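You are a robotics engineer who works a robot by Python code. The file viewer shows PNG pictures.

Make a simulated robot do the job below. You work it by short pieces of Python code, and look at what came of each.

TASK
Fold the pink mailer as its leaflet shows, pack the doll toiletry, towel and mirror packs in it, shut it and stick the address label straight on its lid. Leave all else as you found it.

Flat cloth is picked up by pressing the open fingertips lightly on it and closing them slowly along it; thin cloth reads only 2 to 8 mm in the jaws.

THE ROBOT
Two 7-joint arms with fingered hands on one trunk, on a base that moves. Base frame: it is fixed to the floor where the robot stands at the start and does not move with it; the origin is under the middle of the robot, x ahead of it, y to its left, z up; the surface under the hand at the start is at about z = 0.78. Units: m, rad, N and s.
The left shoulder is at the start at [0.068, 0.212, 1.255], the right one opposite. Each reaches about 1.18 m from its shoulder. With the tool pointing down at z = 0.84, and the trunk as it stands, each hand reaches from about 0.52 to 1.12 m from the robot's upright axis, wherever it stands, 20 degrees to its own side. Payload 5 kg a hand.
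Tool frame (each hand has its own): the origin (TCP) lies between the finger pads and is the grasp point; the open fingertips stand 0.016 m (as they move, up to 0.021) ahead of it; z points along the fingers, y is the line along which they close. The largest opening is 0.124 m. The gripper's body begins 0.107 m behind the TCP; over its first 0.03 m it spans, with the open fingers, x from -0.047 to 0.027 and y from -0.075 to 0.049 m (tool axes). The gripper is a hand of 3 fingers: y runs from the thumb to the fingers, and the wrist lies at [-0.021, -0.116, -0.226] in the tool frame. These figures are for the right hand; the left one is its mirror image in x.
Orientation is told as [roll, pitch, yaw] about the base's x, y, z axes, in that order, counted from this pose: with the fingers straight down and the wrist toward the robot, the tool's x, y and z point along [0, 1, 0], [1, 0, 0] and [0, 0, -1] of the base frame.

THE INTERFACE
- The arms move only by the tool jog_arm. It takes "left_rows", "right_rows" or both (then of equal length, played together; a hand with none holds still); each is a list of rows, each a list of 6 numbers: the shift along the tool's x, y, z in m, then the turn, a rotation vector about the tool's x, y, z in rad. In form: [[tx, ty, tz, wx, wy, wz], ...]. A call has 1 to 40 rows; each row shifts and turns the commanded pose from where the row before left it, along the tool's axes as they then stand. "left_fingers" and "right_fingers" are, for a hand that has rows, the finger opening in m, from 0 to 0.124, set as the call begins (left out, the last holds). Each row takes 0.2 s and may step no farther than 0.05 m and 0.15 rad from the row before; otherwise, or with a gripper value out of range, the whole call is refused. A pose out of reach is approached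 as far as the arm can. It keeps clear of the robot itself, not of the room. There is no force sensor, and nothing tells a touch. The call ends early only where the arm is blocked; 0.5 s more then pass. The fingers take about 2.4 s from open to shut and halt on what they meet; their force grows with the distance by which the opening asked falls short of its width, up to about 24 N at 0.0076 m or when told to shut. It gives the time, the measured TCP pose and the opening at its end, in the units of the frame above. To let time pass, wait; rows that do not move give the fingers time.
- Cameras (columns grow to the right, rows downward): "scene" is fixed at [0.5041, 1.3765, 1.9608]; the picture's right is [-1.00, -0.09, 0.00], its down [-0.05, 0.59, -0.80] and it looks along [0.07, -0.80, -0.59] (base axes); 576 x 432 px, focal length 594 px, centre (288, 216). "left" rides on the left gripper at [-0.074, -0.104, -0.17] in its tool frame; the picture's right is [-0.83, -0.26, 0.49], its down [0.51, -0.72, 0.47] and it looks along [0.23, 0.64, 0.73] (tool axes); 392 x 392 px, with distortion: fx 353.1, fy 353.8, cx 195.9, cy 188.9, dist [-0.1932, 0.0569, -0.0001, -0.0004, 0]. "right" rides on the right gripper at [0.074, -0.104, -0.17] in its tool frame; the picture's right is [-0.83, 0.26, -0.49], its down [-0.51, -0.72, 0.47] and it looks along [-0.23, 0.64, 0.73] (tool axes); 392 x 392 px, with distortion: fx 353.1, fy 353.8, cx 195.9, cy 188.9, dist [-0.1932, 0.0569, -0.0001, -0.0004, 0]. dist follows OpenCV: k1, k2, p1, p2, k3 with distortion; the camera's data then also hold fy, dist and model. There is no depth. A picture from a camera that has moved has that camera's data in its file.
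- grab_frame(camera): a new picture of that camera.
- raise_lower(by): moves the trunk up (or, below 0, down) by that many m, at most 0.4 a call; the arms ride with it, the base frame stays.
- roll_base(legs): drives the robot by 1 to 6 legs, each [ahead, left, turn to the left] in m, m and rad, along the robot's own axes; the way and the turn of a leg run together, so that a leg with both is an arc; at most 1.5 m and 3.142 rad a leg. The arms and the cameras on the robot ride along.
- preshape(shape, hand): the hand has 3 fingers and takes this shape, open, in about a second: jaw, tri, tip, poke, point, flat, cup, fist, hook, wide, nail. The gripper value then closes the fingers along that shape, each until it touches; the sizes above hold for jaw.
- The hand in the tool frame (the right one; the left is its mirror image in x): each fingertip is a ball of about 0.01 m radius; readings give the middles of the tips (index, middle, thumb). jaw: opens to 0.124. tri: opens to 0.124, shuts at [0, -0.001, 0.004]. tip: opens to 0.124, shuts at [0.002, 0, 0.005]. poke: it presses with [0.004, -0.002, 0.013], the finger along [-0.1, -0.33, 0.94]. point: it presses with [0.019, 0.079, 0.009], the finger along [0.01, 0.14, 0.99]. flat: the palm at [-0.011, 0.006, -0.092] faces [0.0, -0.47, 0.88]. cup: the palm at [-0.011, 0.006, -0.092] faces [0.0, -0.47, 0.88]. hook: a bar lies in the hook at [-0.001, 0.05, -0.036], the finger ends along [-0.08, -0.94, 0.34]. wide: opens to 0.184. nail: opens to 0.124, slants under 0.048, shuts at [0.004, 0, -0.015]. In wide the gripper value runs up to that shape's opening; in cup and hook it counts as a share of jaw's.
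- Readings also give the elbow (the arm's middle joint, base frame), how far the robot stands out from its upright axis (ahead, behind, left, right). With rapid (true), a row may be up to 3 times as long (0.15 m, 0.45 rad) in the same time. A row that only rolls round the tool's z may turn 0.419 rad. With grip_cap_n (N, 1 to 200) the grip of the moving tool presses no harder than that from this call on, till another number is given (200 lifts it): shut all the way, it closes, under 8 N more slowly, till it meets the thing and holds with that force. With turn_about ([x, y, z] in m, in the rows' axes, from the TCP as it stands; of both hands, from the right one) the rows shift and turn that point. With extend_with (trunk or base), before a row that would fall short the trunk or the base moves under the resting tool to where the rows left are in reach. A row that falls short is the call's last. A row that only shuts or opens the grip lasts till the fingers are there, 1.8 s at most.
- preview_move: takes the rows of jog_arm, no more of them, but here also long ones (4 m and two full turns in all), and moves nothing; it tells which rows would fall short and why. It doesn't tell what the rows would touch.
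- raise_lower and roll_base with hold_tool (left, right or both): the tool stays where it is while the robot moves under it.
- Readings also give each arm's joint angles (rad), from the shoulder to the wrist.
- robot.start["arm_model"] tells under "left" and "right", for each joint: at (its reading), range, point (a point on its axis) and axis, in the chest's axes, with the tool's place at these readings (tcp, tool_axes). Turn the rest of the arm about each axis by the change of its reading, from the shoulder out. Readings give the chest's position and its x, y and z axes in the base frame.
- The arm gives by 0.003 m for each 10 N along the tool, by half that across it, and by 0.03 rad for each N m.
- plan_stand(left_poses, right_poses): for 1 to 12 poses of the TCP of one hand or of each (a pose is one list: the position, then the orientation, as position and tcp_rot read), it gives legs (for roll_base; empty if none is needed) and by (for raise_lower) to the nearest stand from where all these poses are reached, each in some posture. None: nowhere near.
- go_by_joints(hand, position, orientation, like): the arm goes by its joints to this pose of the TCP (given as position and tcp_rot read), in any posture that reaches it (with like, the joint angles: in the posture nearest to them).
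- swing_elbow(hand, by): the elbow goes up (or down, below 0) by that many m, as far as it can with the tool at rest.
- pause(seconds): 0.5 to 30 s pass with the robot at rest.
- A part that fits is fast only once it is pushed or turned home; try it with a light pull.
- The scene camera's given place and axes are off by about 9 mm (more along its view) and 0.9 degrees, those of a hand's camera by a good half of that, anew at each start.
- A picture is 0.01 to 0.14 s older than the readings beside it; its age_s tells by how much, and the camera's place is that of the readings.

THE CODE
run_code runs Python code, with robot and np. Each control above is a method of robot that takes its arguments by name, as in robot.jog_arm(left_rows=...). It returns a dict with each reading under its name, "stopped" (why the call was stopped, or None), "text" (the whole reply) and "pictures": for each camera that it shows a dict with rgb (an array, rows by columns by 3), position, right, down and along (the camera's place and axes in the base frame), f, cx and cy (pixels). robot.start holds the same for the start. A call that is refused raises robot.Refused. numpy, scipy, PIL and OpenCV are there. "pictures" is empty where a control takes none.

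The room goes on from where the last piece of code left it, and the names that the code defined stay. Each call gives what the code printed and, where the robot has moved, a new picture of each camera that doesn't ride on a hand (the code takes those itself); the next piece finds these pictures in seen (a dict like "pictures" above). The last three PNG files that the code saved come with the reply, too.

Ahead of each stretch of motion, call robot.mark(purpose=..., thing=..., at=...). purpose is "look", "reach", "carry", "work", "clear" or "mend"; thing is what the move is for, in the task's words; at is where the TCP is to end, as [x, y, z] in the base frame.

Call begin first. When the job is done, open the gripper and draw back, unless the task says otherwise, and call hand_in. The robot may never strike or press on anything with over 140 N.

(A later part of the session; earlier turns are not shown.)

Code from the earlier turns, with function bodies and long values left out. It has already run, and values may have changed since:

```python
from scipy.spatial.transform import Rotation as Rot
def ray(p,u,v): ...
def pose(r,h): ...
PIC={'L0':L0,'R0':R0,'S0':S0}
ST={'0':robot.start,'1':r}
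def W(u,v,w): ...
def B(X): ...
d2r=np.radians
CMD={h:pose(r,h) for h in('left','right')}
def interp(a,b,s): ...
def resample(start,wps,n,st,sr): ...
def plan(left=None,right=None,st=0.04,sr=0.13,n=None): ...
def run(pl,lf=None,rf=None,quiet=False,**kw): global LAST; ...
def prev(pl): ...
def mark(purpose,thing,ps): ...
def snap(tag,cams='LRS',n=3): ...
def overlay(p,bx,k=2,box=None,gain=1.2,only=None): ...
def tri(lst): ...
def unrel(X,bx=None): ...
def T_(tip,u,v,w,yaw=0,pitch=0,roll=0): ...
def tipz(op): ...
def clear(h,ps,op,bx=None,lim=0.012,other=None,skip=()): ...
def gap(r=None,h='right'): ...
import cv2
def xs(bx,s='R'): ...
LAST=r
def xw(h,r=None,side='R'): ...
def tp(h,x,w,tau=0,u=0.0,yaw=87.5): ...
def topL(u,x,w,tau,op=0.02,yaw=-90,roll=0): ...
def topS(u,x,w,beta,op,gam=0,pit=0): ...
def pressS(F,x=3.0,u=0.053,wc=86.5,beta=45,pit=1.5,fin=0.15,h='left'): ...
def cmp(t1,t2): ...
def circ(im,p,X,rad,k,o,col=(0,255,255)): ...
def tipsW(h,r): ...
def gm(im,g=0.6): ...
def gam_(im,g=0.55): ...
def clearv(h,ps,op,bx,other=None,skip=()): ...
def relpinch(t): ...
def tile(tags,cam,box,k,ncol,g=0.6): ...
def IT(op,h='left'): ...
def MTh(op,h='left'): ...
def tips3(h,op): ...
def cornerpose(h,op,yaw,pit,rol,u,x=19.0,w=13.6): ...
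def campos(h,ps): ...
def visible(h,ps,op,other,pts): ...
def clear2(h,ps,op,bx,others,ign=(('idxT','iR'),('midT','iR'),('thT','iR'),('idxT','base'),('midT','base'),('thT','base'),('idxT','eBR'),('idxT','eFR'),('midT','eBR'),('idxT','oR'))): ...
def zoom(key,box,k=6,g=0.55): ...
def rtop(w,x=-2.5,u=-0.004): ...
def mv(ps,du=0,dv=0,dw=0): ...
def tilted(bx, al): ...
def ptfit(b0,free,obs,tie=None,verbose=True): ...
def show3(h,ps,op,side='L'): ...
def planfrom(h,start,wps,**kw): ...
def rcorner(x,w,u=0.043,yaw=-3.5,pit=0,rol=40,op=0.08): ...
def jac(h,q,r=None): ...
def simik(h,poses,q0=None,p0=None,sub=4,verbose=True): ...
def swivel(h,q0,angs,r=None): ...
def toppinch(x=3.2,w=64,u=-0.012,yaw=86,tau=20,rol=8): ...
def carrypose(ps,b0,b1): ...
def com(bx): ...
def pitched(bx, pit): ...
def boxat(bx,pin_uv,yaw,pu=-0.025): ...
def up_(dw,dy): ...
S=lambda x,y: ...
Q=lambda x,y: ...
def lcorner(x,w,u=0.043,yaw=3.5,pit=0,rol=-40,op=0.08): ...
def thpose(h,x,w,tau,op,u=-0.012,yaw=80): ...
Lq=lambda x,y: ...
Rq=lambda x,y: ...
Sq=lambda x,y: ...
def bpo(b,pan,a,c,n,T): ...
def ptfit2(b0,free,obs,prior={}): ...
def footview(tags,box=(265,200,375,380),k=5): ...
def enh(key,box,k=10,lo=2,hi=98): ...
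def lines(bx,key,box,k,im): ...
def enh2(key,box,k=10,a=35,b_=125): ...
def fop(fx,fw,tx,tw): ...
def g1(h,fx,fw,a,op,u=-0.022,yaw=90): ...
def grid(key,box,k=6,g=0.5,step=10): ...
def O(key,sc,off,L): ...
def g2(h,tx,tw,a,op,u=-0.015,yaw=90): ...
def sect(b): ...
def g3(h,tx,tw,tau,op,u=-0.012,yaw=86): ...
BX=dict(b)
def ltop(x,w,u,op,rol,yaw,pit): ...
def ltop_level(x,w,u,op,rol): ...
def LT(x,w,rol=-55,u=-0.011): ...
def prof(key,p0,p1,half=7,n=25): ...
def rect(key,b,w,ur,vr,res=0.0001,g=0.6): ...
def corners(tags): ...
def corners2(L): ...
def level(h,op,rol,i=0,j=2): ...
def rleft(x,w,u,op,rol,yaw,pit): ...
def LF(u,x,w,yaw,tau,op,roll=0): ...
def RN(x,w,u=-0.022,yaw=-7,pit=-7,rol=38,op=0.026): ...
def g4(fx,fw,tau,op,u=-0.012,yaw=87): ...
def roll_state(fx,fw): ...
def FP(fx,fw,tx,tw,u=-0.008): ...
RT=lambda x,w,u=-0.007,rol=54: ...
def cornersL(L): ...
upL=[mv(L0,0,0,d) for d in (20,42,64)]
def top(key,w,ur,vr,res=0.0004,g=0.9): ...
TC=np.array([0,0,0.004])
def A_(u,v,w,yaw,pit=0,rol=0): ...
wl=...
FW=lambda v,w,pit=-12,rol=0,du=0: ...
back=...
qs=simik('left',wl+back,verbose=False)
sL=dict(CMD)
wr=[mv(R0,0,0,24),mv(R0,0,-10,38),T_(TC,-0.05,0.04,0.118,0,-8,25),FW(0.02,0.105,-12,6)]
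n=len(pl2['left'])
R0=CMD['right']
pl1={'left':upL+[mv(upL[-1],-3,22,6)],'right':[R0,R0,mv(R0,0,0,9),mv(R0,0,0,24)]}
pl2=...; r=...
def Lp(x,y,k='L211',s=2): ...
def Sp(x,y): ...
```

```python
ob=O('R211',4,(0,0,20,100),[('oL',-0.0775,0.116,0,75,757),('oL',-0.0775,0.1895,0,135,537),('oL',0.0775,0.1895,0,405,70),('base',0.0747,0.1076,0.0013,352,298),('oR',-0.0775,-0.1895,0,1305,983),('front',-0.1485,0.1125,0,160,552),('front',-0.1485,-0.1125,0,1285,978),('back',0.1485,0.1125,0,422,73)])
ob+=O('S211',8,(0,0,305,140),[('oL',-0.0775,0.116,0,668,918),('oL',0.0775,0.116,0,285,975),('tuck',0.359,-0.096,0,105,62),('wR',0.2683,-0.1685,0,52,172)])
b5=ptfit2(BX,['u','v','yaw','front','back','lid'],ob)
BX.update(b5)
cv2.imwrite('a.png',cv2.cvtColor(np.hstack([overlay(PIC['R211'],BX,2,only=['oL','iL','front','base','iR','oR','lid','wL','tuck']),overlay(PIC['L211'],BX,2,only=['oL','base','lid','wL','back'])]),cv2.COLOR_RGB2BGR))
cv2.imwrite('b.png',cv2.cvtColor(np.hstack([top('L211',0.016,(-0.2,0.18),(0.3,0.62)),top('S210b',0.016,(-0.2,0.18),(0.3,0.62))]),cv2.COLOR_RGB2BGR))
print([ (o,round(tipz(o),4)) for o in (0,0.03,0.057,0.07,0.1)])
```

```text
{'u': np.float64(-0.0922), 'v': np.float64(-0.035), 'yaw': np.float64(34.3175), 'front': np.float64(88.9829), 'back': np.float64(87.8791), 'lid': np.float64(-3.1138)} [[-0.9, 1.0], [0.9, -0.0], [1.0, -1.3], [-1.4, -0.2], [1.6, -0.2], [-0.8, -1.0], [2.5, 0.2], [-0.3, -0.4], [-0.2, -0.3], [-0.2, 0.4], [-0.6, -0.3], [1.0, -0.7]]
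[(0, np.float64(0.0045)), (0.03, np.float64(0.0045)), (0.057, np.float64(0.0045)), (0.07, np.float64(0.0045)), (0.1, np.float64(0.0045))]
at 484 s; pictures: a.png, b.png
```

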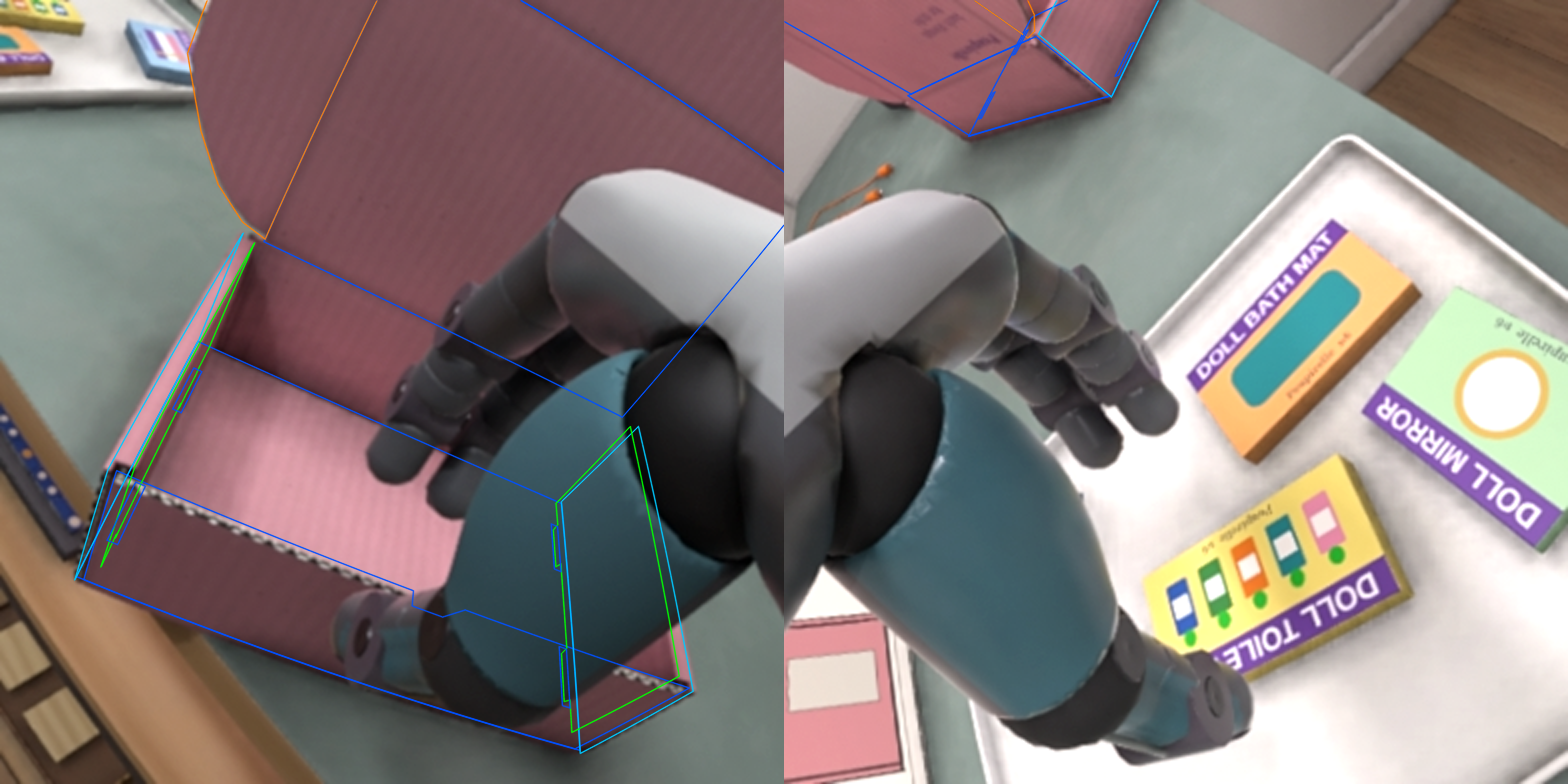

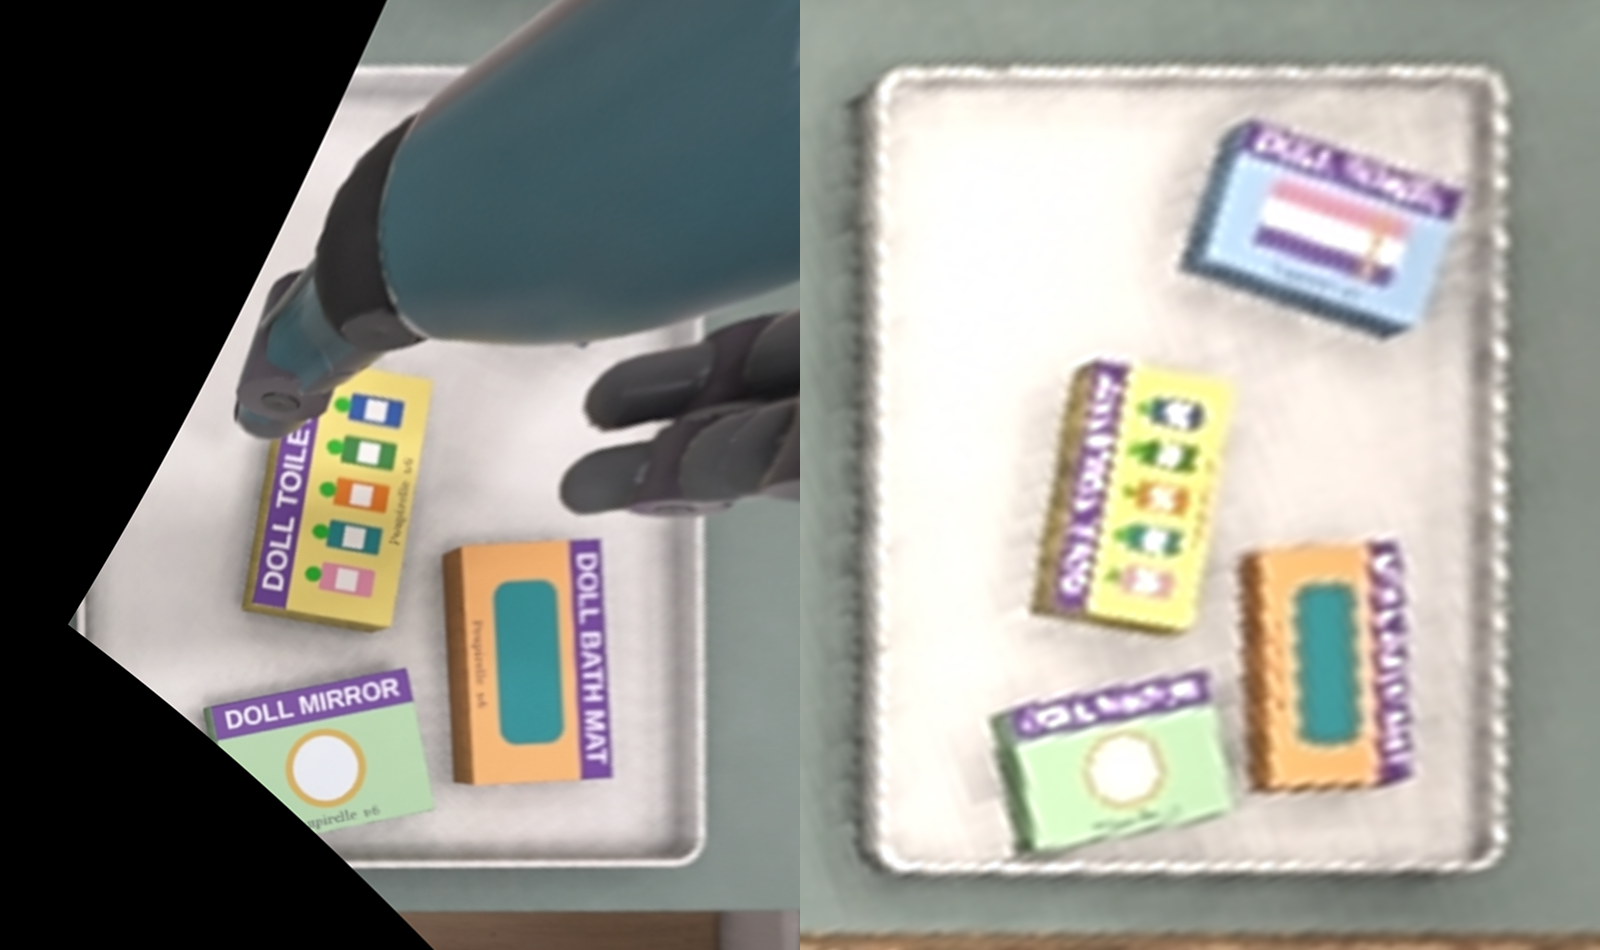

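```python
GY=A_(-0.002,0.481,0.0158,-99.2,0,1)
wl=[A_(-0.004,0.482,0.05,-99.2,0,4),A_(-0.002,0.481,0.028,-99.2,0,1),GY]
GR=FW(0.015,0.056,-10,0,du=0.0005)
wr=[FW(0.015,0.092,-11,2),FW(0.015,0.07,-10,0),GR]
pl={'left':wl+[GY],'right':wr+[GR]}
print([clear('right',p,0.035) for p in wr])
if 'every row' in prev(pl)['text']:
    mark('reach','doll toiletry pack; front wall of the mailer',GY)
    r=run(pl,lf=0.072)
    snap('212','LR',1)
    cv2.imwrite('a.png',cv2.cvtColor(np.hstack([zoom('L212',(0,0,392,392),2,0.9),zoom('R212',(0,0,392,392),2,0.7)]),cv2.COLOR_RGB2BGR))
```

```text
['', '', '']
every row is in reach
left fingertips at the last pose, as now bent (base frame): [[0.616, 0.285, 0.796], [0.639, 0.275, 0.797], [0.664, 0.372, 0.798]]
right fingertips at the last pose, as now bent (base frame): [[0.375, -0.146, 0.839], [0.382, -0.167, 0.839], [0.326, -0.171, 0.831]]
t 485.6 stopped None
left [-0.0089  0.4809  0.0217] [-98.9   0.1   1.3] err mm [-6.8 -0.1  1.9] deg 0.4 open 0.0719 elbow [-0.36  0.68  0.46] q [2.025, 0.606, -2.187, 1.031, -0.478, 1.061, 1.34]
   tips [[-0.0246, 0.4379, 0.016], [0.0005, 0.4325, 0.0161], [-0.0024, 0.527, 0.0192]]
right [-0.168  -0.0656  0.0602] [ 34.3 -10.1  -0.1] err mm [-3.1  0.8  0.3] deg 0.2 open 0.0357 elbow [-0.51 -0.41  0.56] q [-0.639, 2.082, 0.431, 2.044, 0.054, -0.237, 1.614]
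   tips [[-0.1506, -0.043, 0.0605], [-0.1372, -0.0626, 0.0598], [-0.1906, -0.0807, 0.0515]]
EXTRA ["left joints allow a turn about the tool's z of: [4.887, -0.873]", "right joints allow a turn about the tool's z of: [2.269, -5.411]"]
at 486 s; pictures: scene, a.png
```

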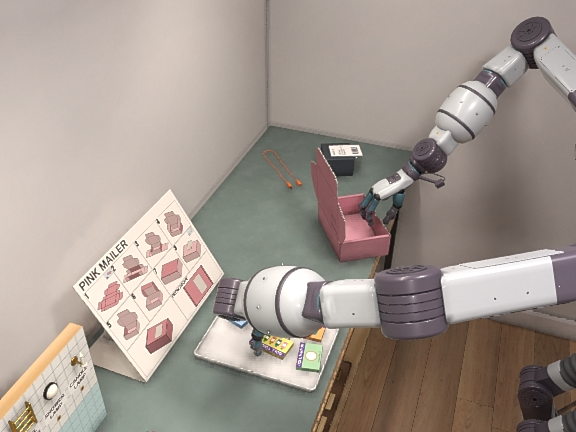

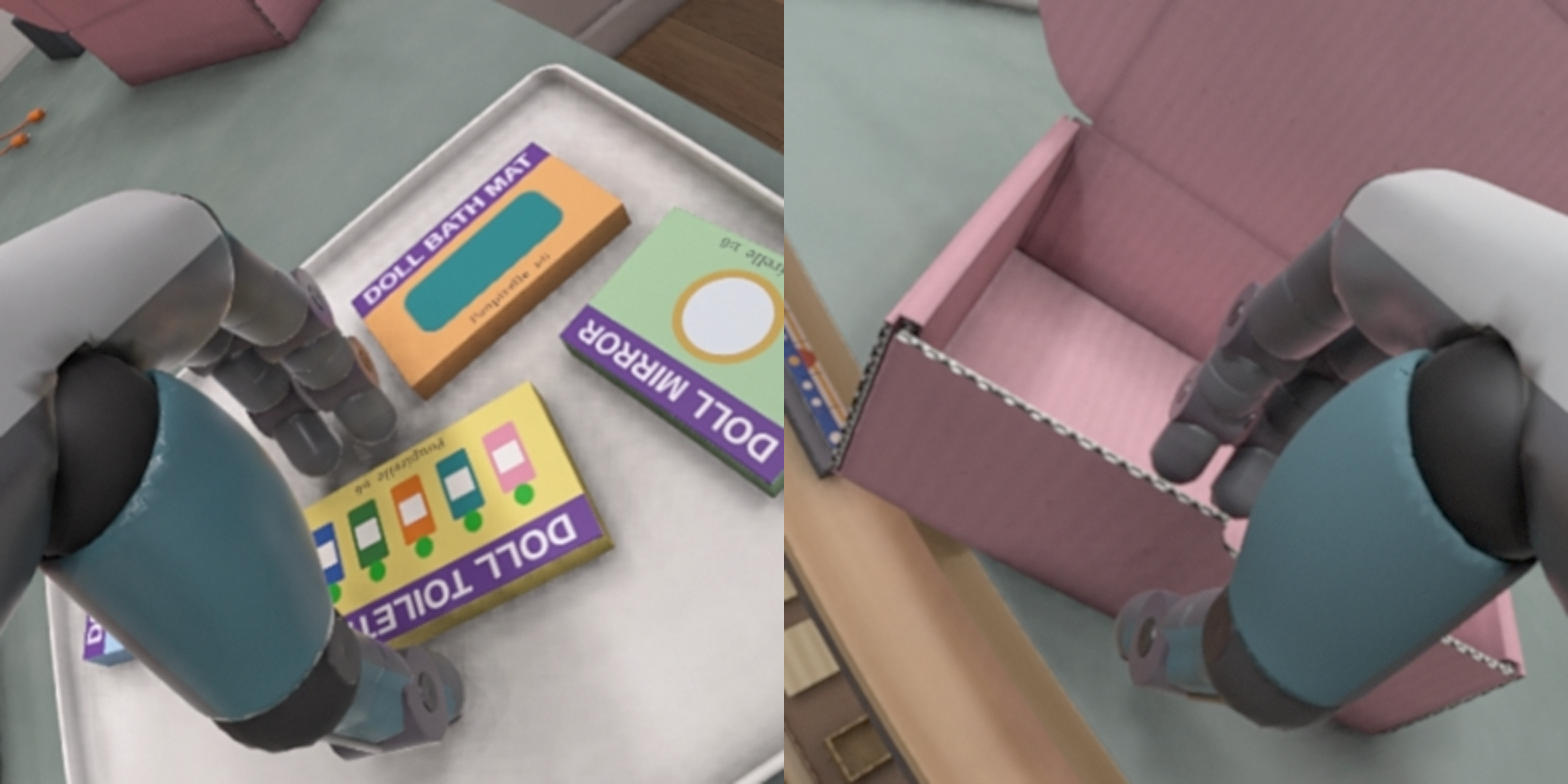

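```python
GY=A_(-0.002,0.481,0.0135,-99.2,-1.5,1)
r=run({'left':[GY]*4,'right':[GR]*4},lf=0.0,rf=0.0,grip_cap_n=12)
print(gap(h='left'),gap())
sv=dict(BX); bt=dict(BX,u=-0.075,v=-0.01,yaw=0)
slide=[]
for s in np.linspace(0,1,8)[1:]:
    BX.update({k:sv[k]+(bt[k]-sv[k])*s for k in('u','v','yaw')}); slide.append(FW(0.015,0.056,-10,0,du=0.0005))
BX.update(sv)
lift=[A_(-0.002,0.481,0.022,-99.2,-1.5,1),A_(-0.004,0.481,0.045,-99.2,-1.5,2),A_(-0.015,0.475,0.08,-98,-2,6)]
trav=resample(lift[-1],[A_(-0.08,0.40,0.115,-90,-5,8),A_(-0.12,0.30,0.125,-76,-10,3)],6,0.04,0.11)
pl={'left':lift+trav,'right':[GR]+slide+[slide[-1]]}
r=prev(pl)
```

```text
t 486.8 stopped None
left [-0.0079  0.4814  0.0203] [-98.9  -1.2   1.1] err mm [-5.9  0.3  2.8] deg 0.4 open 0.0512 elbow [-0.36  0.68  0.45] q [2.009, 0.606, -2.171, 1.011, -0.464, 1.079, 1.323]
   tips [[-0.0212, 0.4501, 0.0163], [0.0019, 0.4466, 0.0169], [-0.0012, 0.5217, 0.015]]
right [-0.1679 -0.0658  0.0599] [ 34.3 -10.1  -0.1] err mm [-3.1  0.6 -0. ] deg 0.2 open 0.009 elbow [-0.51 -0.41  0.56] q [-0.639, 2.082, 0.431, 2.044, 0.054, -0.237, 1.614]
   tips [[-0.1627, -0.0516, 0.0574], [-0.15, -0.0723, 0.0571], [-0.181, -0.0747, 0.0539]]
EXTRA ["left joints allow a turn about the tool's z of: [4.887, -1.047]", "right joints allow a turn about the tool's z of: [2.269, -5.411]"]
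0.0529 0.0073
every row is in reach
left fingertips at the last pose, as now bent (base frame): [[0.476, 0.147, 0.91], [0.499, 0.147, 0.911], [0.485, 0.22, 0.899]]
right fingertips at the last pose, as now bent (base frame): [[0.395, -0.092, 0.836], [0.389, -0.114, 0.836], [0.367, -0.093, 0.834]]
at 487 s; pictures: scene
```

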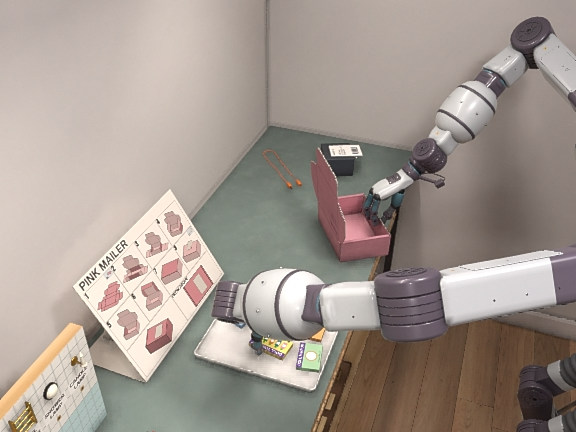

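```python
mark('carry','doll toiletry pack; pink mailer',pl['left'][-1])
r=run(pl)
print(gap(h='left'),gap())
BX.update(bt)
snap('213')
cv2.imwrite('a.png',cv2.cvtColor(np.hstack([overlay(PIC['L213'],BX,2,only=['oL','base','lid','wL','back','front']),overlay(PIC['R213'],BX,2,only=['oL','iL','front','base','iR','oR','lid','wL','tuck'])]),cv2.COLOR_RGB2BGR))
```

```text
t 489.4 stopped None
left [-0.1221  0.298   0.1325] [-75.7  -9.7   3.4] err mm [-1.7 -2.6  3.6] deg 0.6 open 0.049 elbow [-0.41  0.73  0.57] q [2.328, 0.73, -2.325, 1.808, -0.576, 0.314, 1.99]
   tips [[-0.1223, 0.2645, 0.1322], [-0.0984, 0.2704, 0.1334], [-0.1315, 0.3348, 0.1221]]
right [-0.1538  0.0064  0.0592] [  0.1 -10.1   0.1] err mm [-1.1  1.4 -0.7] deg 0.2 open 0.0006 elbow [-0.42 -0.34  0.54] q [-0.857, 2.281, 0.677, 2.169, 0.281, -0.988, 1.974]
   tips [[-0.1489, 0.014, 0.0557], [-0.1447, -0.0086, 0.0553], [-0.1655, 0.0058, 0.0543]]
EXTRA ["left joints allow a turn about the tool's z of: [6.109, -0.349]", "right joints allow a turn about the tool's z of: [1.571, -6.283]"]
0.05 -0.0044
at 489 s; pictures: scene, a.png
```

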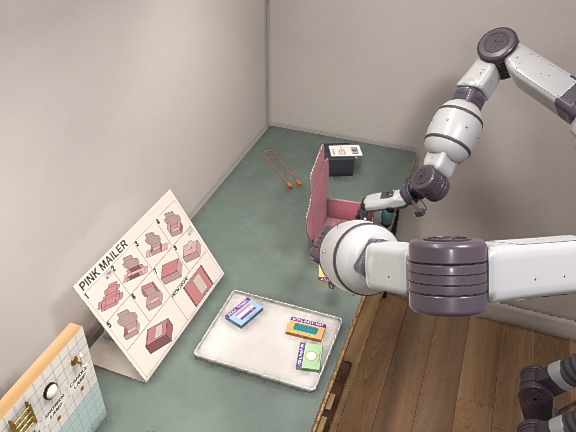

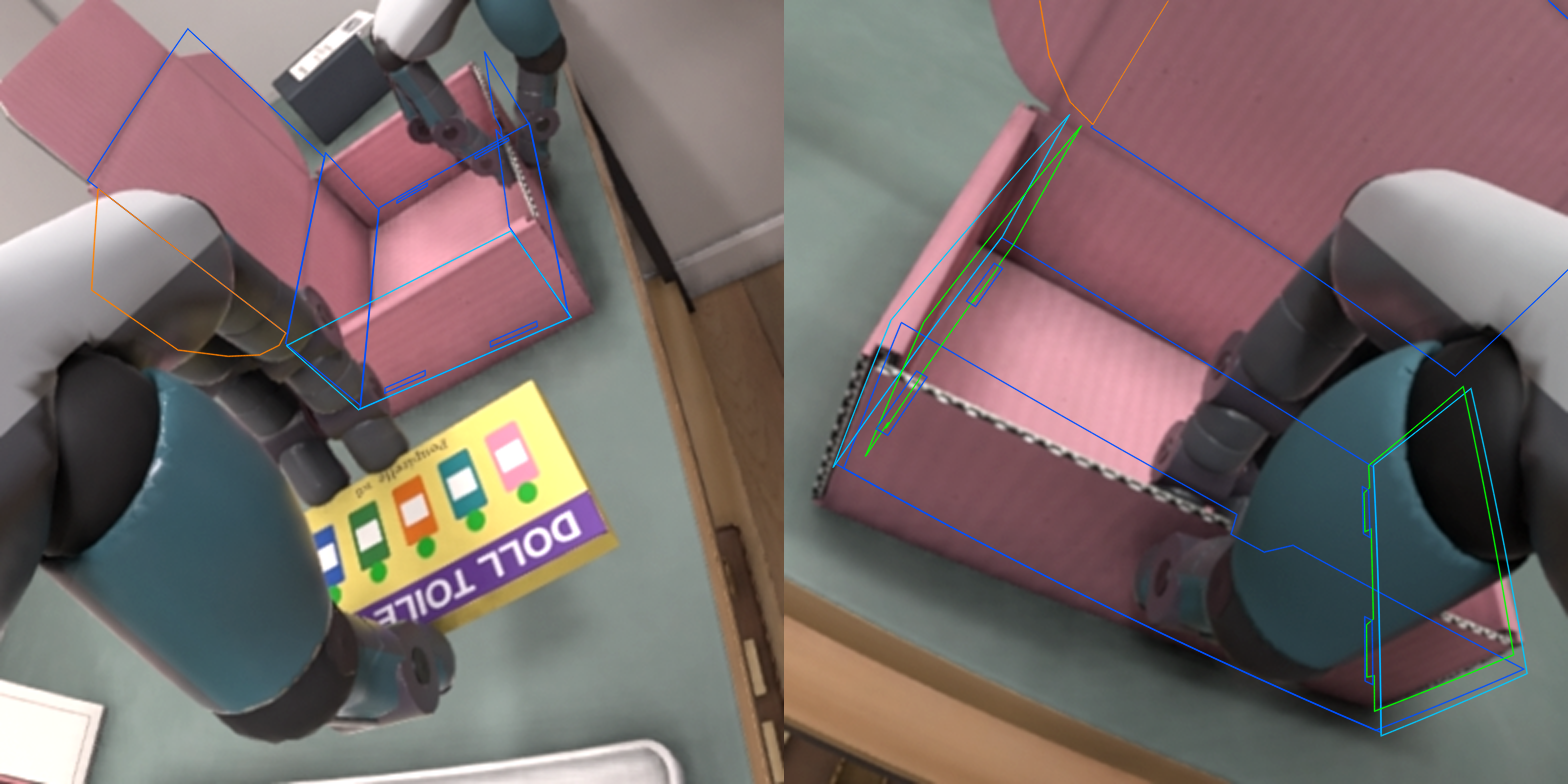

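```python
ob=O('R213',2,(784,0,0,0),[('oL',-0.0775,0.116,0,817,495),('oL',-0.0775,0.1895,0,862,347),('oL',0.0775,0.1895,0,1020,106),('base',0.0747,0.1076,0.0013,979,246),('oR',-0.0775,-0.1895,0,1521,642),('front',-0.1485,0.1125,0,877,360),('oR',-0.0775,-0.116,0,1372,713)])
ob+=O('L213',2,(0,0,0,0),[('oL',-0.0775,0.116,0,594,310),('oL',-0.0775,0.1895,0,538,222),('oR',-0.0775,-0.1895,0,474,63)])
b6=ptfit2(BX,['u','v','yaw','pitch'],ob)
cv2.imwrite('a.png',cv2.cvtColor(np.hstack([overlay(PIC['L213'],b6,2,only=['oL','base','lid','wL','back','front']),overlay(PIC['R213'],b6,2,only=['oL','iL','front','base','iR','oR','lid','wL','tuck'])]),cv2.COLOR_RGB2BGR))
# pack in the tool frame
p,R=pose(LAST,'left')
def intool(key,h,px,py,zt):
    pp,RR=pose(ST[key[1:]],h); d=RR.T@ray(PIC[key],(px+0.5)/2-0.5,(py+0.5)/2-0.5); o=RR.T@(PIC[key]['position']-pp); return o+d*(zt-o[2])/d[2]
print([intool('L213','left',*q,0.003).round(4) for q in ((532,380),(609,527))])
```

```text
{'u': np.float64(-0.0766), 'v': np.float64(-0.0006), 'yaw': np.float64(5.9253), 'pitch': np.float64(-0.1931)} [[-3.1, 1.0], [0.9, 1.0], [3.0, -2.1], [-1.0, -2.4], [0.2, 1.3], [-1.0, -1.6], [2.7, -1.2], [-0.6, 0.0], [-2.1, -1.1], [-0.2, -2.0]]
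[array([-0.062,  0.022,  0.003]), array([-0.0623, -0.0311,  0.003 ])]
at 489 s; pictures: a.png
```

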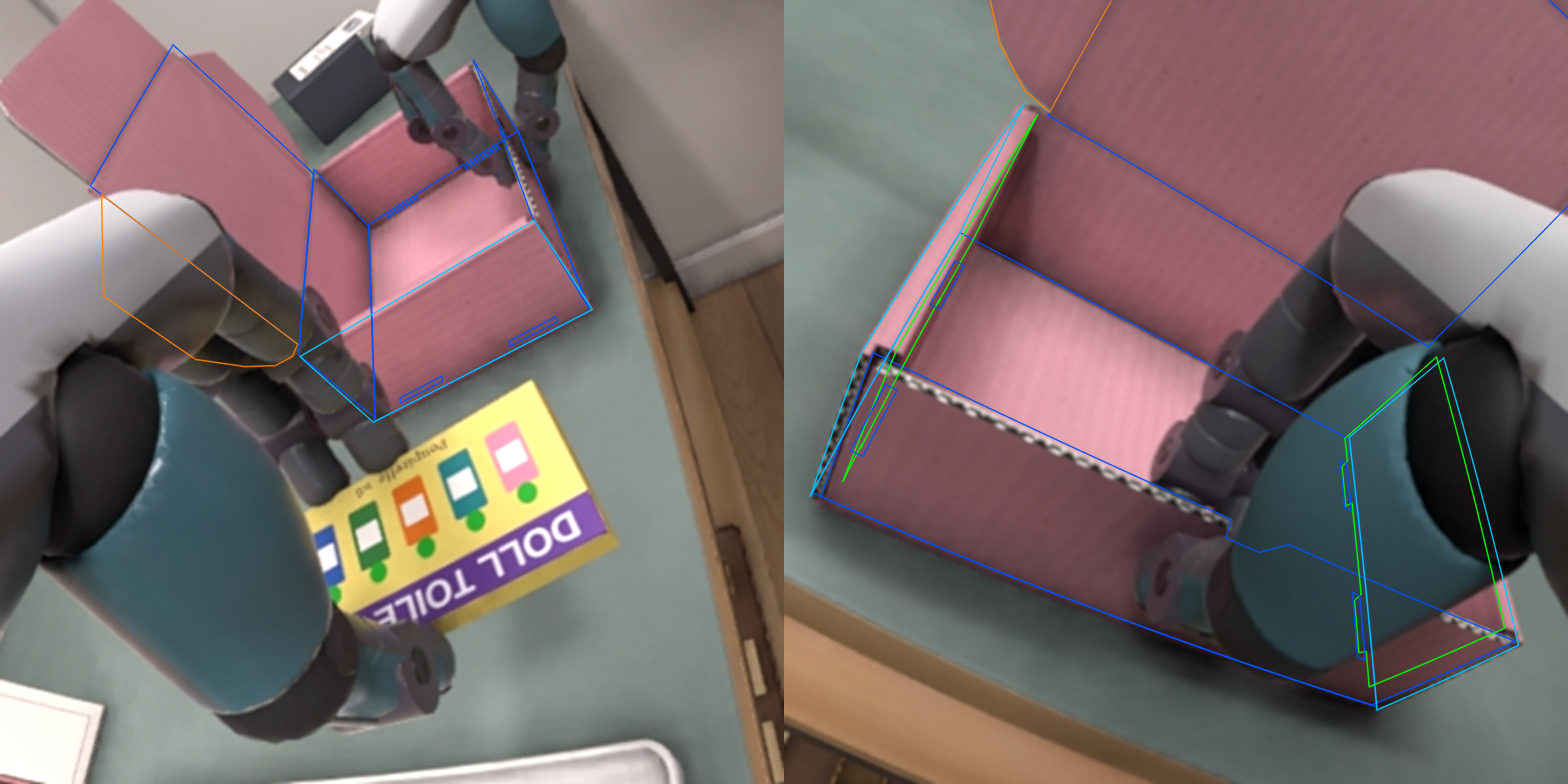

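```python
BX.update(b6); BX['pitch']=0
def movebox(ps,b0,b1):
    Q=Rot.from_euler('z',d2r(b1['yaw']-b0['yaw'])).as_matrix(); c0=W(b0['u'],b0['v'],0); c1=W(b1['u'],b1['v'],0)
    return (c1+Q@(ps[0]-c0),Q@ps[1])
bt=dict(BX,u=-0.072,v=0.02,yaw=-2.5)
Rf=movebox(CMD['right'],BX,bt)
pl=plan(right=[Rf],n=3); pl['right'].append(Rf)
BX0=dict(BX); BX.update(bt)
wr=[mv(Rf,0,0,0),mv(Rf,0,0,25),mv(Rf,-2,-8,50),A_(-0.19,-0.10,0.15,8,-14,6),A_(-0.19,-0.19,0.16,22,-16,8)]
wl=[A_(-0.125,0.21,0.125,-58,-9,2),A_(-0.105,0.09,0.125,-25,-5,1),T_(TC,-0.006,-0.02,0.115,0,-2,1)]
sv=dict(CMD); CMD['right']=Rf
p2={'right':wr[:3],'left':[CMD['left']]*3}
CMD['right']=wr[2]; p3=plan(left=wl,right=wr[3:],st=0.04,sr=0.11); CMD.update(sv)
for a,b in zip(p3['left'],p3['right']): print(clear('left',a,0.055,other=(b,0.03),lim=0.02),'|',clear('right',b,0.03))
r=prev({'right':pl['right']+p2['right']+p3['right'],'left':[CMD['left']]*7+p3['left']})
```

```text
| 
 | 
 | 
 | 
 | 
 | 
 | 
 | 
 | 
 | 
 | 
 | 
every row is in reach
left fingertips at the last pose, as now bent (base frame): [[0.478, -0.139, 0.895], [0.485, -0.115, 0.895], [0.412, -0.109, 0.894]]
right fingertips at the last pose, as now bent (base frame): [[0.299, -0.267, 0.941], [0.306, -0.289, 0.938], [0.283, -0.277, 0.936]]
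at 489 s; pictures: scene
```

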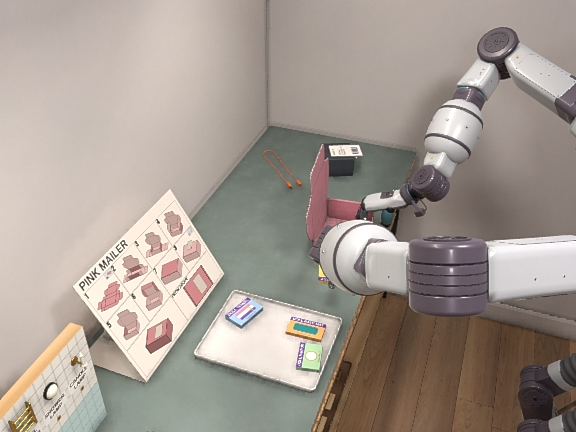

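```python
mark('carry','pink mailer: set it square on the table',Rf)
r=run(pl,quiet=True)
mark('clear','pink mailer: let go of the front wall',wr[2])
r=run({'right':[Rf]+wr[:3]},rf=0.03,quiet=True)
mark('carry','doll toiletry pack',wl[-1])
p3=plan(left=wl,right=wr[3:],st=0.04,sr=0.11)
r=run(p3)
print(gap(h='left'))
snap('214')
cv2.imwrite('a.png',cv2.cvtColor(np.hstack([overlay(PIC['L214'],BX,2,only=['iL','iR','base','lid','wL','back','front']),overlay(PIC['R214'],BX,2,only=['oL','iL','front','base','iR','oR','lid','wL','tuck','wR'])]),cv2.COLOR_RGB2BGR))
```

```text
t 496.8 stopped None
left [-0.0818 -0.0011  0.1211] [-2.1 -2.2  1.3] err mm [-2.8 -1.4  2.1] deg 0.5 open 0.0487 elbow [-0.29  0.4   0.56] q [2.234, -0.007, -2.114, 1.587, 1.023, -1.084, 1.799]
   tips [[-0.05, -0.011, 0.1169], [-0.0487, 0.0137, 0.1171], [-0.1207, 0.0001, 0.1158]]
right [-0.1921 -0.192   0.1644] [ 21.7 -16.2   7.7] err mm [-1.3 -1.1  0.6] deg 0.4 open 0.0303 elbow [-0.66 -0.46  0.6 ] q [0.117, 1.887, -0.199, 2.068, 0.887, -0.026, 0.885]
   tips [[-0.1726, -0.1743, 0.1679], [-0.1627, -0.1955, 0.1651], [-0.2147, -0.2003, 0.1542]]
EXTRA ["left joints allow a turn about the tool's z of: [0.873, -1.92]", "right joints allow a turn about the tool's z of: [2.618, -6.283]"]
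0.05
at 497 s; pictures: scene, a.png
```

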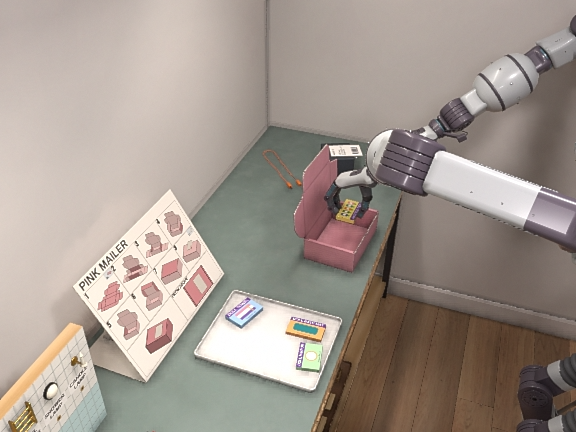

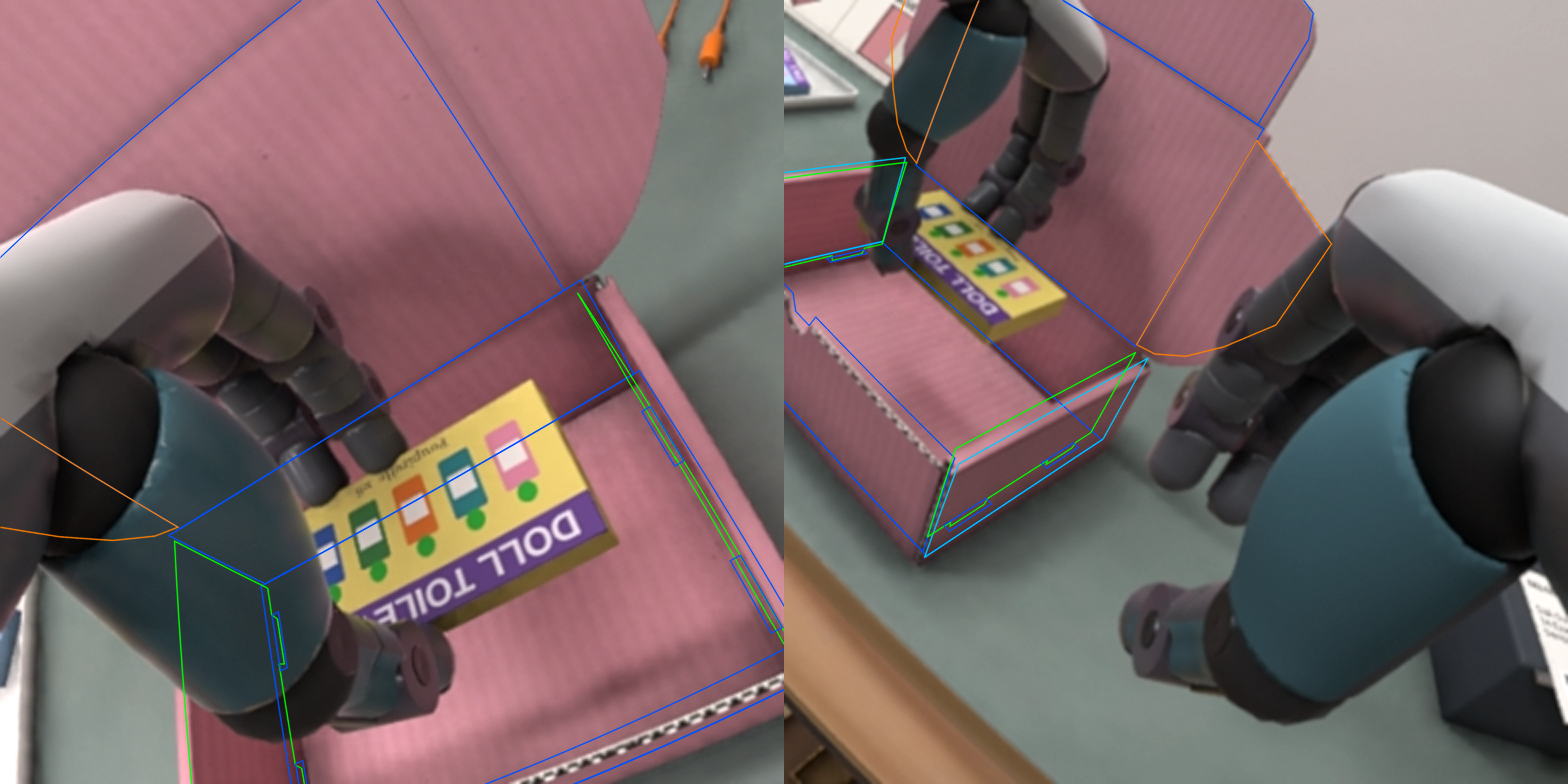

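```python
ob=O('R214',2,(784,0,0,0),[('oR',-0.0775,-0.116,0,921,566),('oR',-0.0775,-0.1895,0,951,471),('oR',0.0775,-0.1895,0,1151,365),('lid',0.297,-0.105,0,1270,136)])
ob+=O('L214',2,(0,0,0,0),[('oR',0.0775,-0.1895,0,609,278),('base',0.0747,-0.1076,0.0013,632,388),('back',0.1485,-0.1125,0,596,278)])
ob+=O('S214',1,(0,0,0,0),[('oL',-0.0775,0.116,0,351,270.5),('oL',0.0775,0.116,0,304,259)])
b7=ptfit2(BX,['u','v','yaw','lid'],ob); BX.update(b7)
def PL_(u,v,w,pit=-1.2,rol=1.1,yaw=0): return T_(TC,u,v,w,yaw,pit,rol)
wl=[PL_(-0.002,-0.029,0.085),PL_(-0.001,-0.03,0.05),PL_(-0.001,-0.03,0.026),PL_(-0.001,-0.03,0.0135)]
for p in wl: print(clear('left',p,0.066))
if 'every row' in prev({'left':wl})['text']:
    mark('carry','doll toiletry pack',wl[-1])
    r=run({'left':wl})
    print(unrel(B(pose(r,'left')[0])).round(4))
    snap('215','L',1)
    cv2.imwrite('a.png',cv2.cvtColor(overlay(PIC['L215'],BX,2,only=['iL','iR','base','back','front']),cv2.COLOR_RGB2BGR))
```

```text
{'u': np.float64(-0.0743), 'v': np.float64(0.0168), 'yaw': np.float64(-3.9957), 'lid': np.float64(-3.5936)} [[-1.0, -0.7], [0.9, -0.6], [0.0, 0.2], [0.1, -0.2], [-1.9, -0.3], [3.5, -2.6], [0.6, 1.9], [2.1, 2.2], [0.8, -0.5]]



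thT-base:-0 thT-table:2
every row is in reach
left fingertips at the last pose, as now bent (base frame): [[0.476, -0.152, 0.793], [0.484, -0.129, 0.793], [0.411, -0.121, 0.793]]
t 498.0 stopped None
left [-0.0758 -0.0141  0.0198] [-3.6 -1.3  1.2] err mm [ 1.7 -1.   2.3] deg 0.4 open 0.0483 elbow [-0.28  0.4   0.43] q [1.96, -0.002, -2.018, 1.445, 0.822, -1.121, 1.703]
   tips [[-0.0458, -0.0249, 0.015], [-0.0424, -0.0002, 0.0153], [-0.1147, -0.0119, 0.0151]]
EXTRA ["left joints allow a turn about the tool's z of: [0.873, -1.745]"]
[ 0.0007 -0.031   0.0198]
at 498 s; pictures: scene, a.png
```

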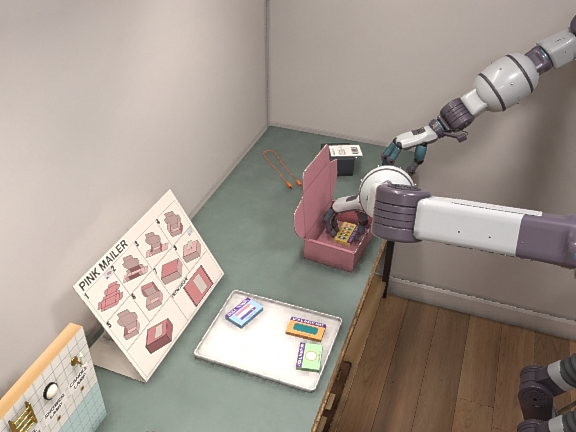

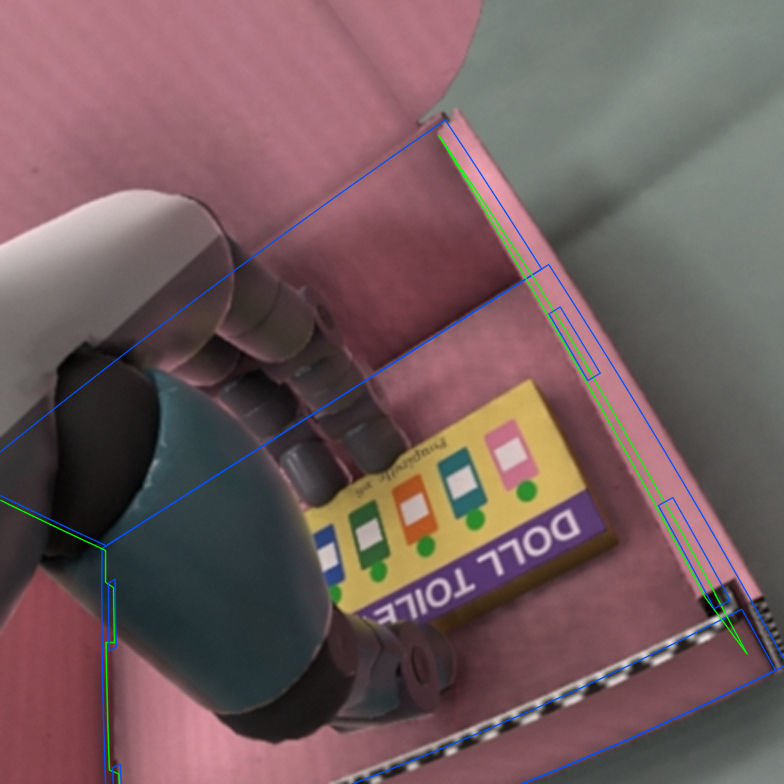

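```python
L0=CMD['left']
out=[L0,L0,mv(L0,-2,0,25),mv(L0,-4,0,60)]
mark('clear','doll toiletry pack',out[-1])
r=run({'left':out},lf=0.066,quiet=True)
wl=[T_(TC,-0.012,0.0,0.108,0,-2,1),A_(-0.08,0.14,0.112,-6,-3),A_(-0.055,0.28,0.11,-12,-2),A_(0.05,0.385,0.095,-18,-1),A_(0.085,0.40,0.062,-19,-1,1)]
pl=plan(left=wl,st=0.045,sr=0.11)
print([clear('left',p,0.066) for p in pl['left']])
if 'every row' in prev(pl)['text']:
    mark('reach','doll towel pack',wl[-1])
    r=run(pl)
    snap('216')
    cv2.imwrite('a.png',cv2.cvtColor(np.hstack([top('L216',0.016,(-0.0,0.18),(0.3,0.52),0.0003),top('S210b',0.016,(-0.0,0.18),(0.3,0.52),0.0003)]),cv2.COLOR_RGB2BGR))
```

```text
['', '', '', '', '', '', '', '', '', '', '', '']
every row is in reach
left fingertips at the last pose, as now bent (base frame): [[0.738, 0.195, 0.843], [0.753, 0.215, 0.844], [0.671, 0.25, 0.843]]
t 503.8 stopped None
left [0.0775 0.401  0.068 ] [-18.7  -0.9   1.1] err mm [-7.4  1.1  2. ] deg 0.4 open 0.0656 elbow [-0.35  0.68  0.49] q [2.089, 0.607, -2.122, 1.379, 1.25, -0.513, 0.721]
   tips [[0.1153, 0.3784, 0.0642], [0.1228, 0.403, 0.0642], [0.0361, 0.4144, 0.0638]]
EXTRA ["left joints allow a turn about the tool's z of: [0.0, -2.618]"]
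at 504 s; pictures: scene, a.png
```

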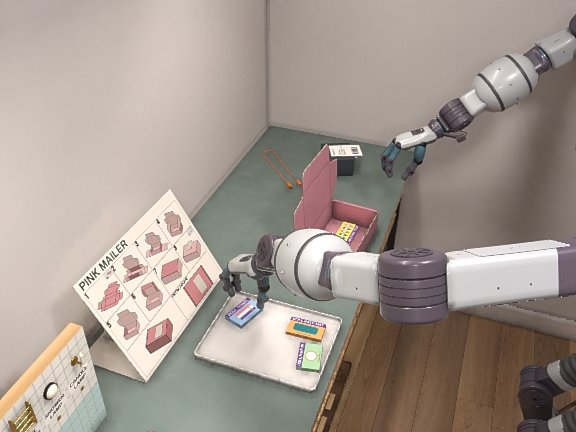

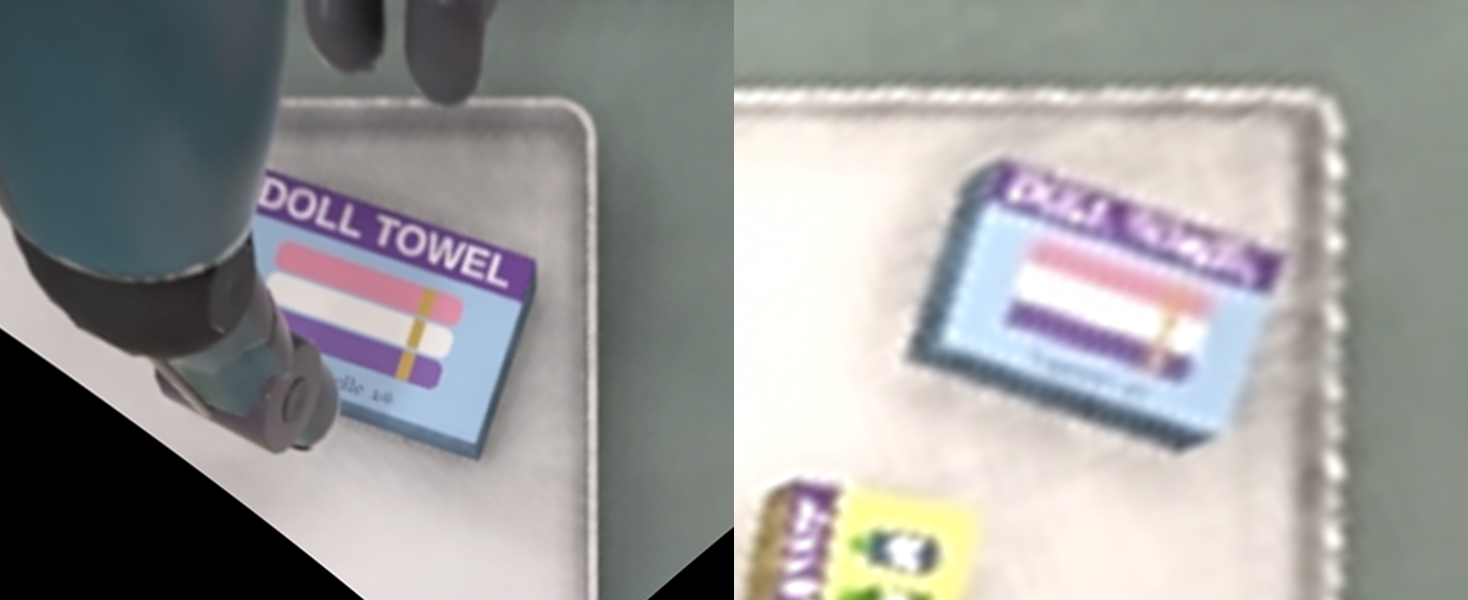

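```python
r=run({'left':[A_(0.0915,0.4045,0.045,-18,-1.2,1),A_(0.0915,0.4045,0.034,-18,-1.2,1)]},lf=0.072)
e=B(pose(r,'left')[0])-np.array([0.0846,0.4053,0]); print(e[:2])
du,dv=np.clip(-e[:2],-0.005,0.005)
GB=A_(0.0915+du,0.4045+dv,0.0138,-18,-1.2,1)
r=run({'left':[interp(CMD['left'],GB,0.6),GB]})
if r['left_position'][2]-0.78<0.0235:
    r=run({'left':[GB]*4},lf=0.0,grip_cap_n=12); print(gap(h='left'))
snap('217','L',1)
cv2.imwrite('a.png',cv2.cvtColor(zoom('L217',(0,0,392,392),2,0.9),cv2.COLOR_RGB2BGR))
```

```text
t 504.9 stopped None
left [0.0833 0.4055 0.0408] [-17.5  -1.3   1.2] err mm [-8.1  1.1  2.8] deg 0.6 open 0.0706 elbow [-0.35  0.67  0.47] q [2.039, 0.592, -2.112, 1.333, 1.204, -0.492, 0.754]
   tips [[0.1234, 0.3837, 0.0365], [0.1315, 0.4072, 0.0376], [0.0395, 0.4193, 0.0355]]
EXTRA ["left joints allow a turn about the tool's z of: [0.0, -2.443]"]
[-0.0013  0.0002]
t 505.7 stopped None
left [0.0851 0.4057 0.0205] [-17.6  -1.2   1.2] err mm [-7.6  1.4  2.7] deg 0.5 open 0.0704 elbow [-0.35  0.67  0.46] q [2.019, 0.576, -2.124, 1.307, 1.197, -0.469, 0.761]
   tips [[0.1252, 0.3838, 0.0162], [0.1333, 0.4073, 0.0172], [0.0402, 0.4202, 0.0147]]
EXTRA ["left joints allow a turn about the tool's z of: [0.0, -2.443]"]
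t 507.3 stopped None
left [0.0852 0.4055 0.0204] [-17.4  -1.3   1.1] err mm [-7.6  1.3  2.6] deg 0.6 open 0.0526 elbow [-0.35  0.67  0.46] q [2.019, 0.576, -2.124, 1.307, 1.196, -0.469, 0.763]
   tips [[0.1163, 0.3867, 0.0159], [0.1234, 0.4099, 0.0174], [0.0484, 0.4167, 0.0168]]
EXTRA ["left joints allow a turn about the tool's z of: [0.0, -2.443]"]
0.0527
at 507 s; pictures: scene, a.png
```

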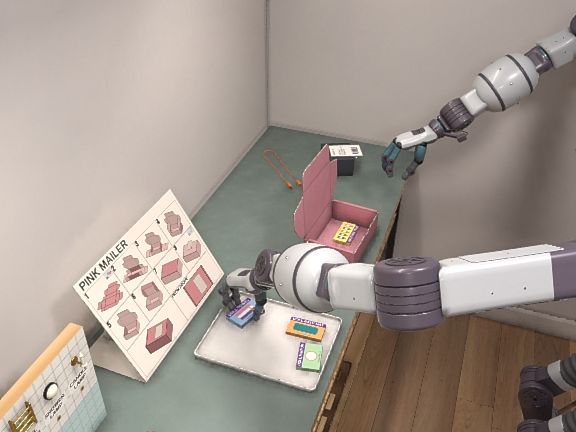

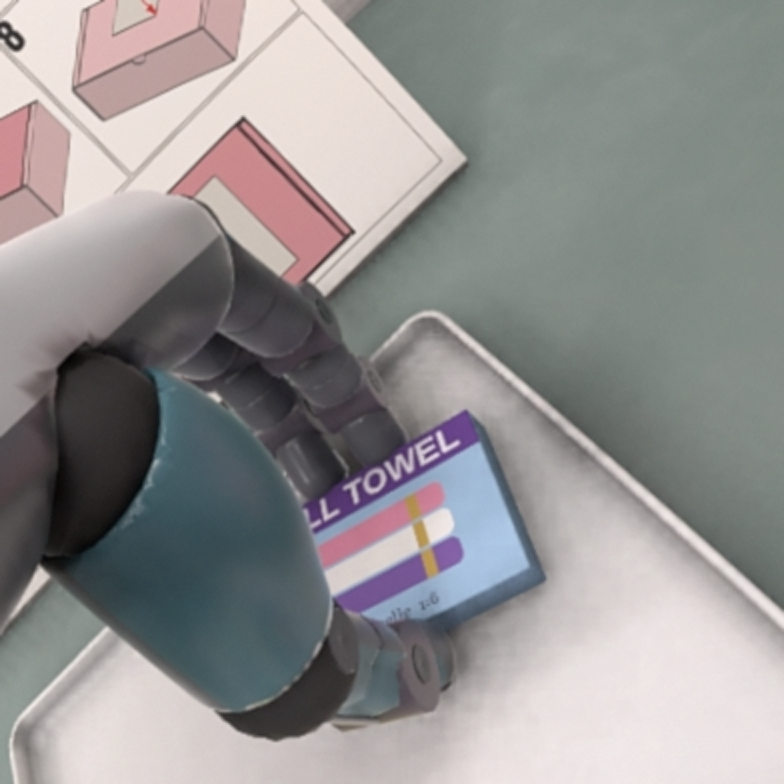

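```python
L0=CMD['left']
lift=[mv(L0,0,0,9),mv(L0,-2,0,32)]
wl=[A_(0.06,0.39,0.085,-17,-1.5,1),A_(-0.05,0.29,0.115,-12,-2,1),A_(-0.08,0.14,0.12,-7,-2,1),PL_(-0.004,-0.01,0.115),PL_(-0.001,-0.046,0.08)]
pl={'left':lift+resample(lift[-1],wl,14,0.045,0.11)}
print([clear('left',p,0.056) for p in pl['left'][3:]])
if 'every row' in prev(pl)['text']:
    mark('carry','doll towel pack',PL_(0,-0.0485,0.0255))
    r=run(pl); print(gap(h='left'),unrel(B(pose(r,'left')[0])).round(4))
    snap('218')
    cv2.imwrite('a.png',cv2.cvtColor(np.hstack([overlay(PIC['L218'],BX,2,only=['iL','iR','base','back','front']),zoom('R218',(0,0,392,392),2,0.7)]),cv2.COLOR_RGB2BGR))
    cv2.imwrite('b.png',cv2.cvtColor(top('S218',0.016,(-0.2,0.05),(-0.13,0.17),0.0004),cv2.COLOR_RGB2BGR))
```

```text
['', '', '', '', '', '', '', '', '', '', '', '', '']
every row is in reach
left fingertips at the last pose, as now bent (base frame): [[0.473, -0.169, 0.859], [0.481, -0.145, 0.86], [0.407, -0.137, 0.859]]
t 511.8 stopped None
left [-0.0809 -0.0296  0.0836] [-3.7 -1.4  1.4] err mm [-2.3 -0.5 -0.4] deg 0.5 open 0.052 elbow [-0.28  0.4   0.46] q [2.011, 0.009, -1.927, 1.499, 0.867, -1.21, 1.656]
   tips [[-0.0476, -0.0407, 0.0788], [-0.0448, -0.0162, 0.0808], [-0.1193, -0.0274, 0.0799]]
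EXTRA ["left joints allow a turn about the tool's z of: [1.047, -1.745]"]
0.0513 [-0.0034 -0.0467  0.0836]
at 512 s; pictures: scene, a.png, b.png
```

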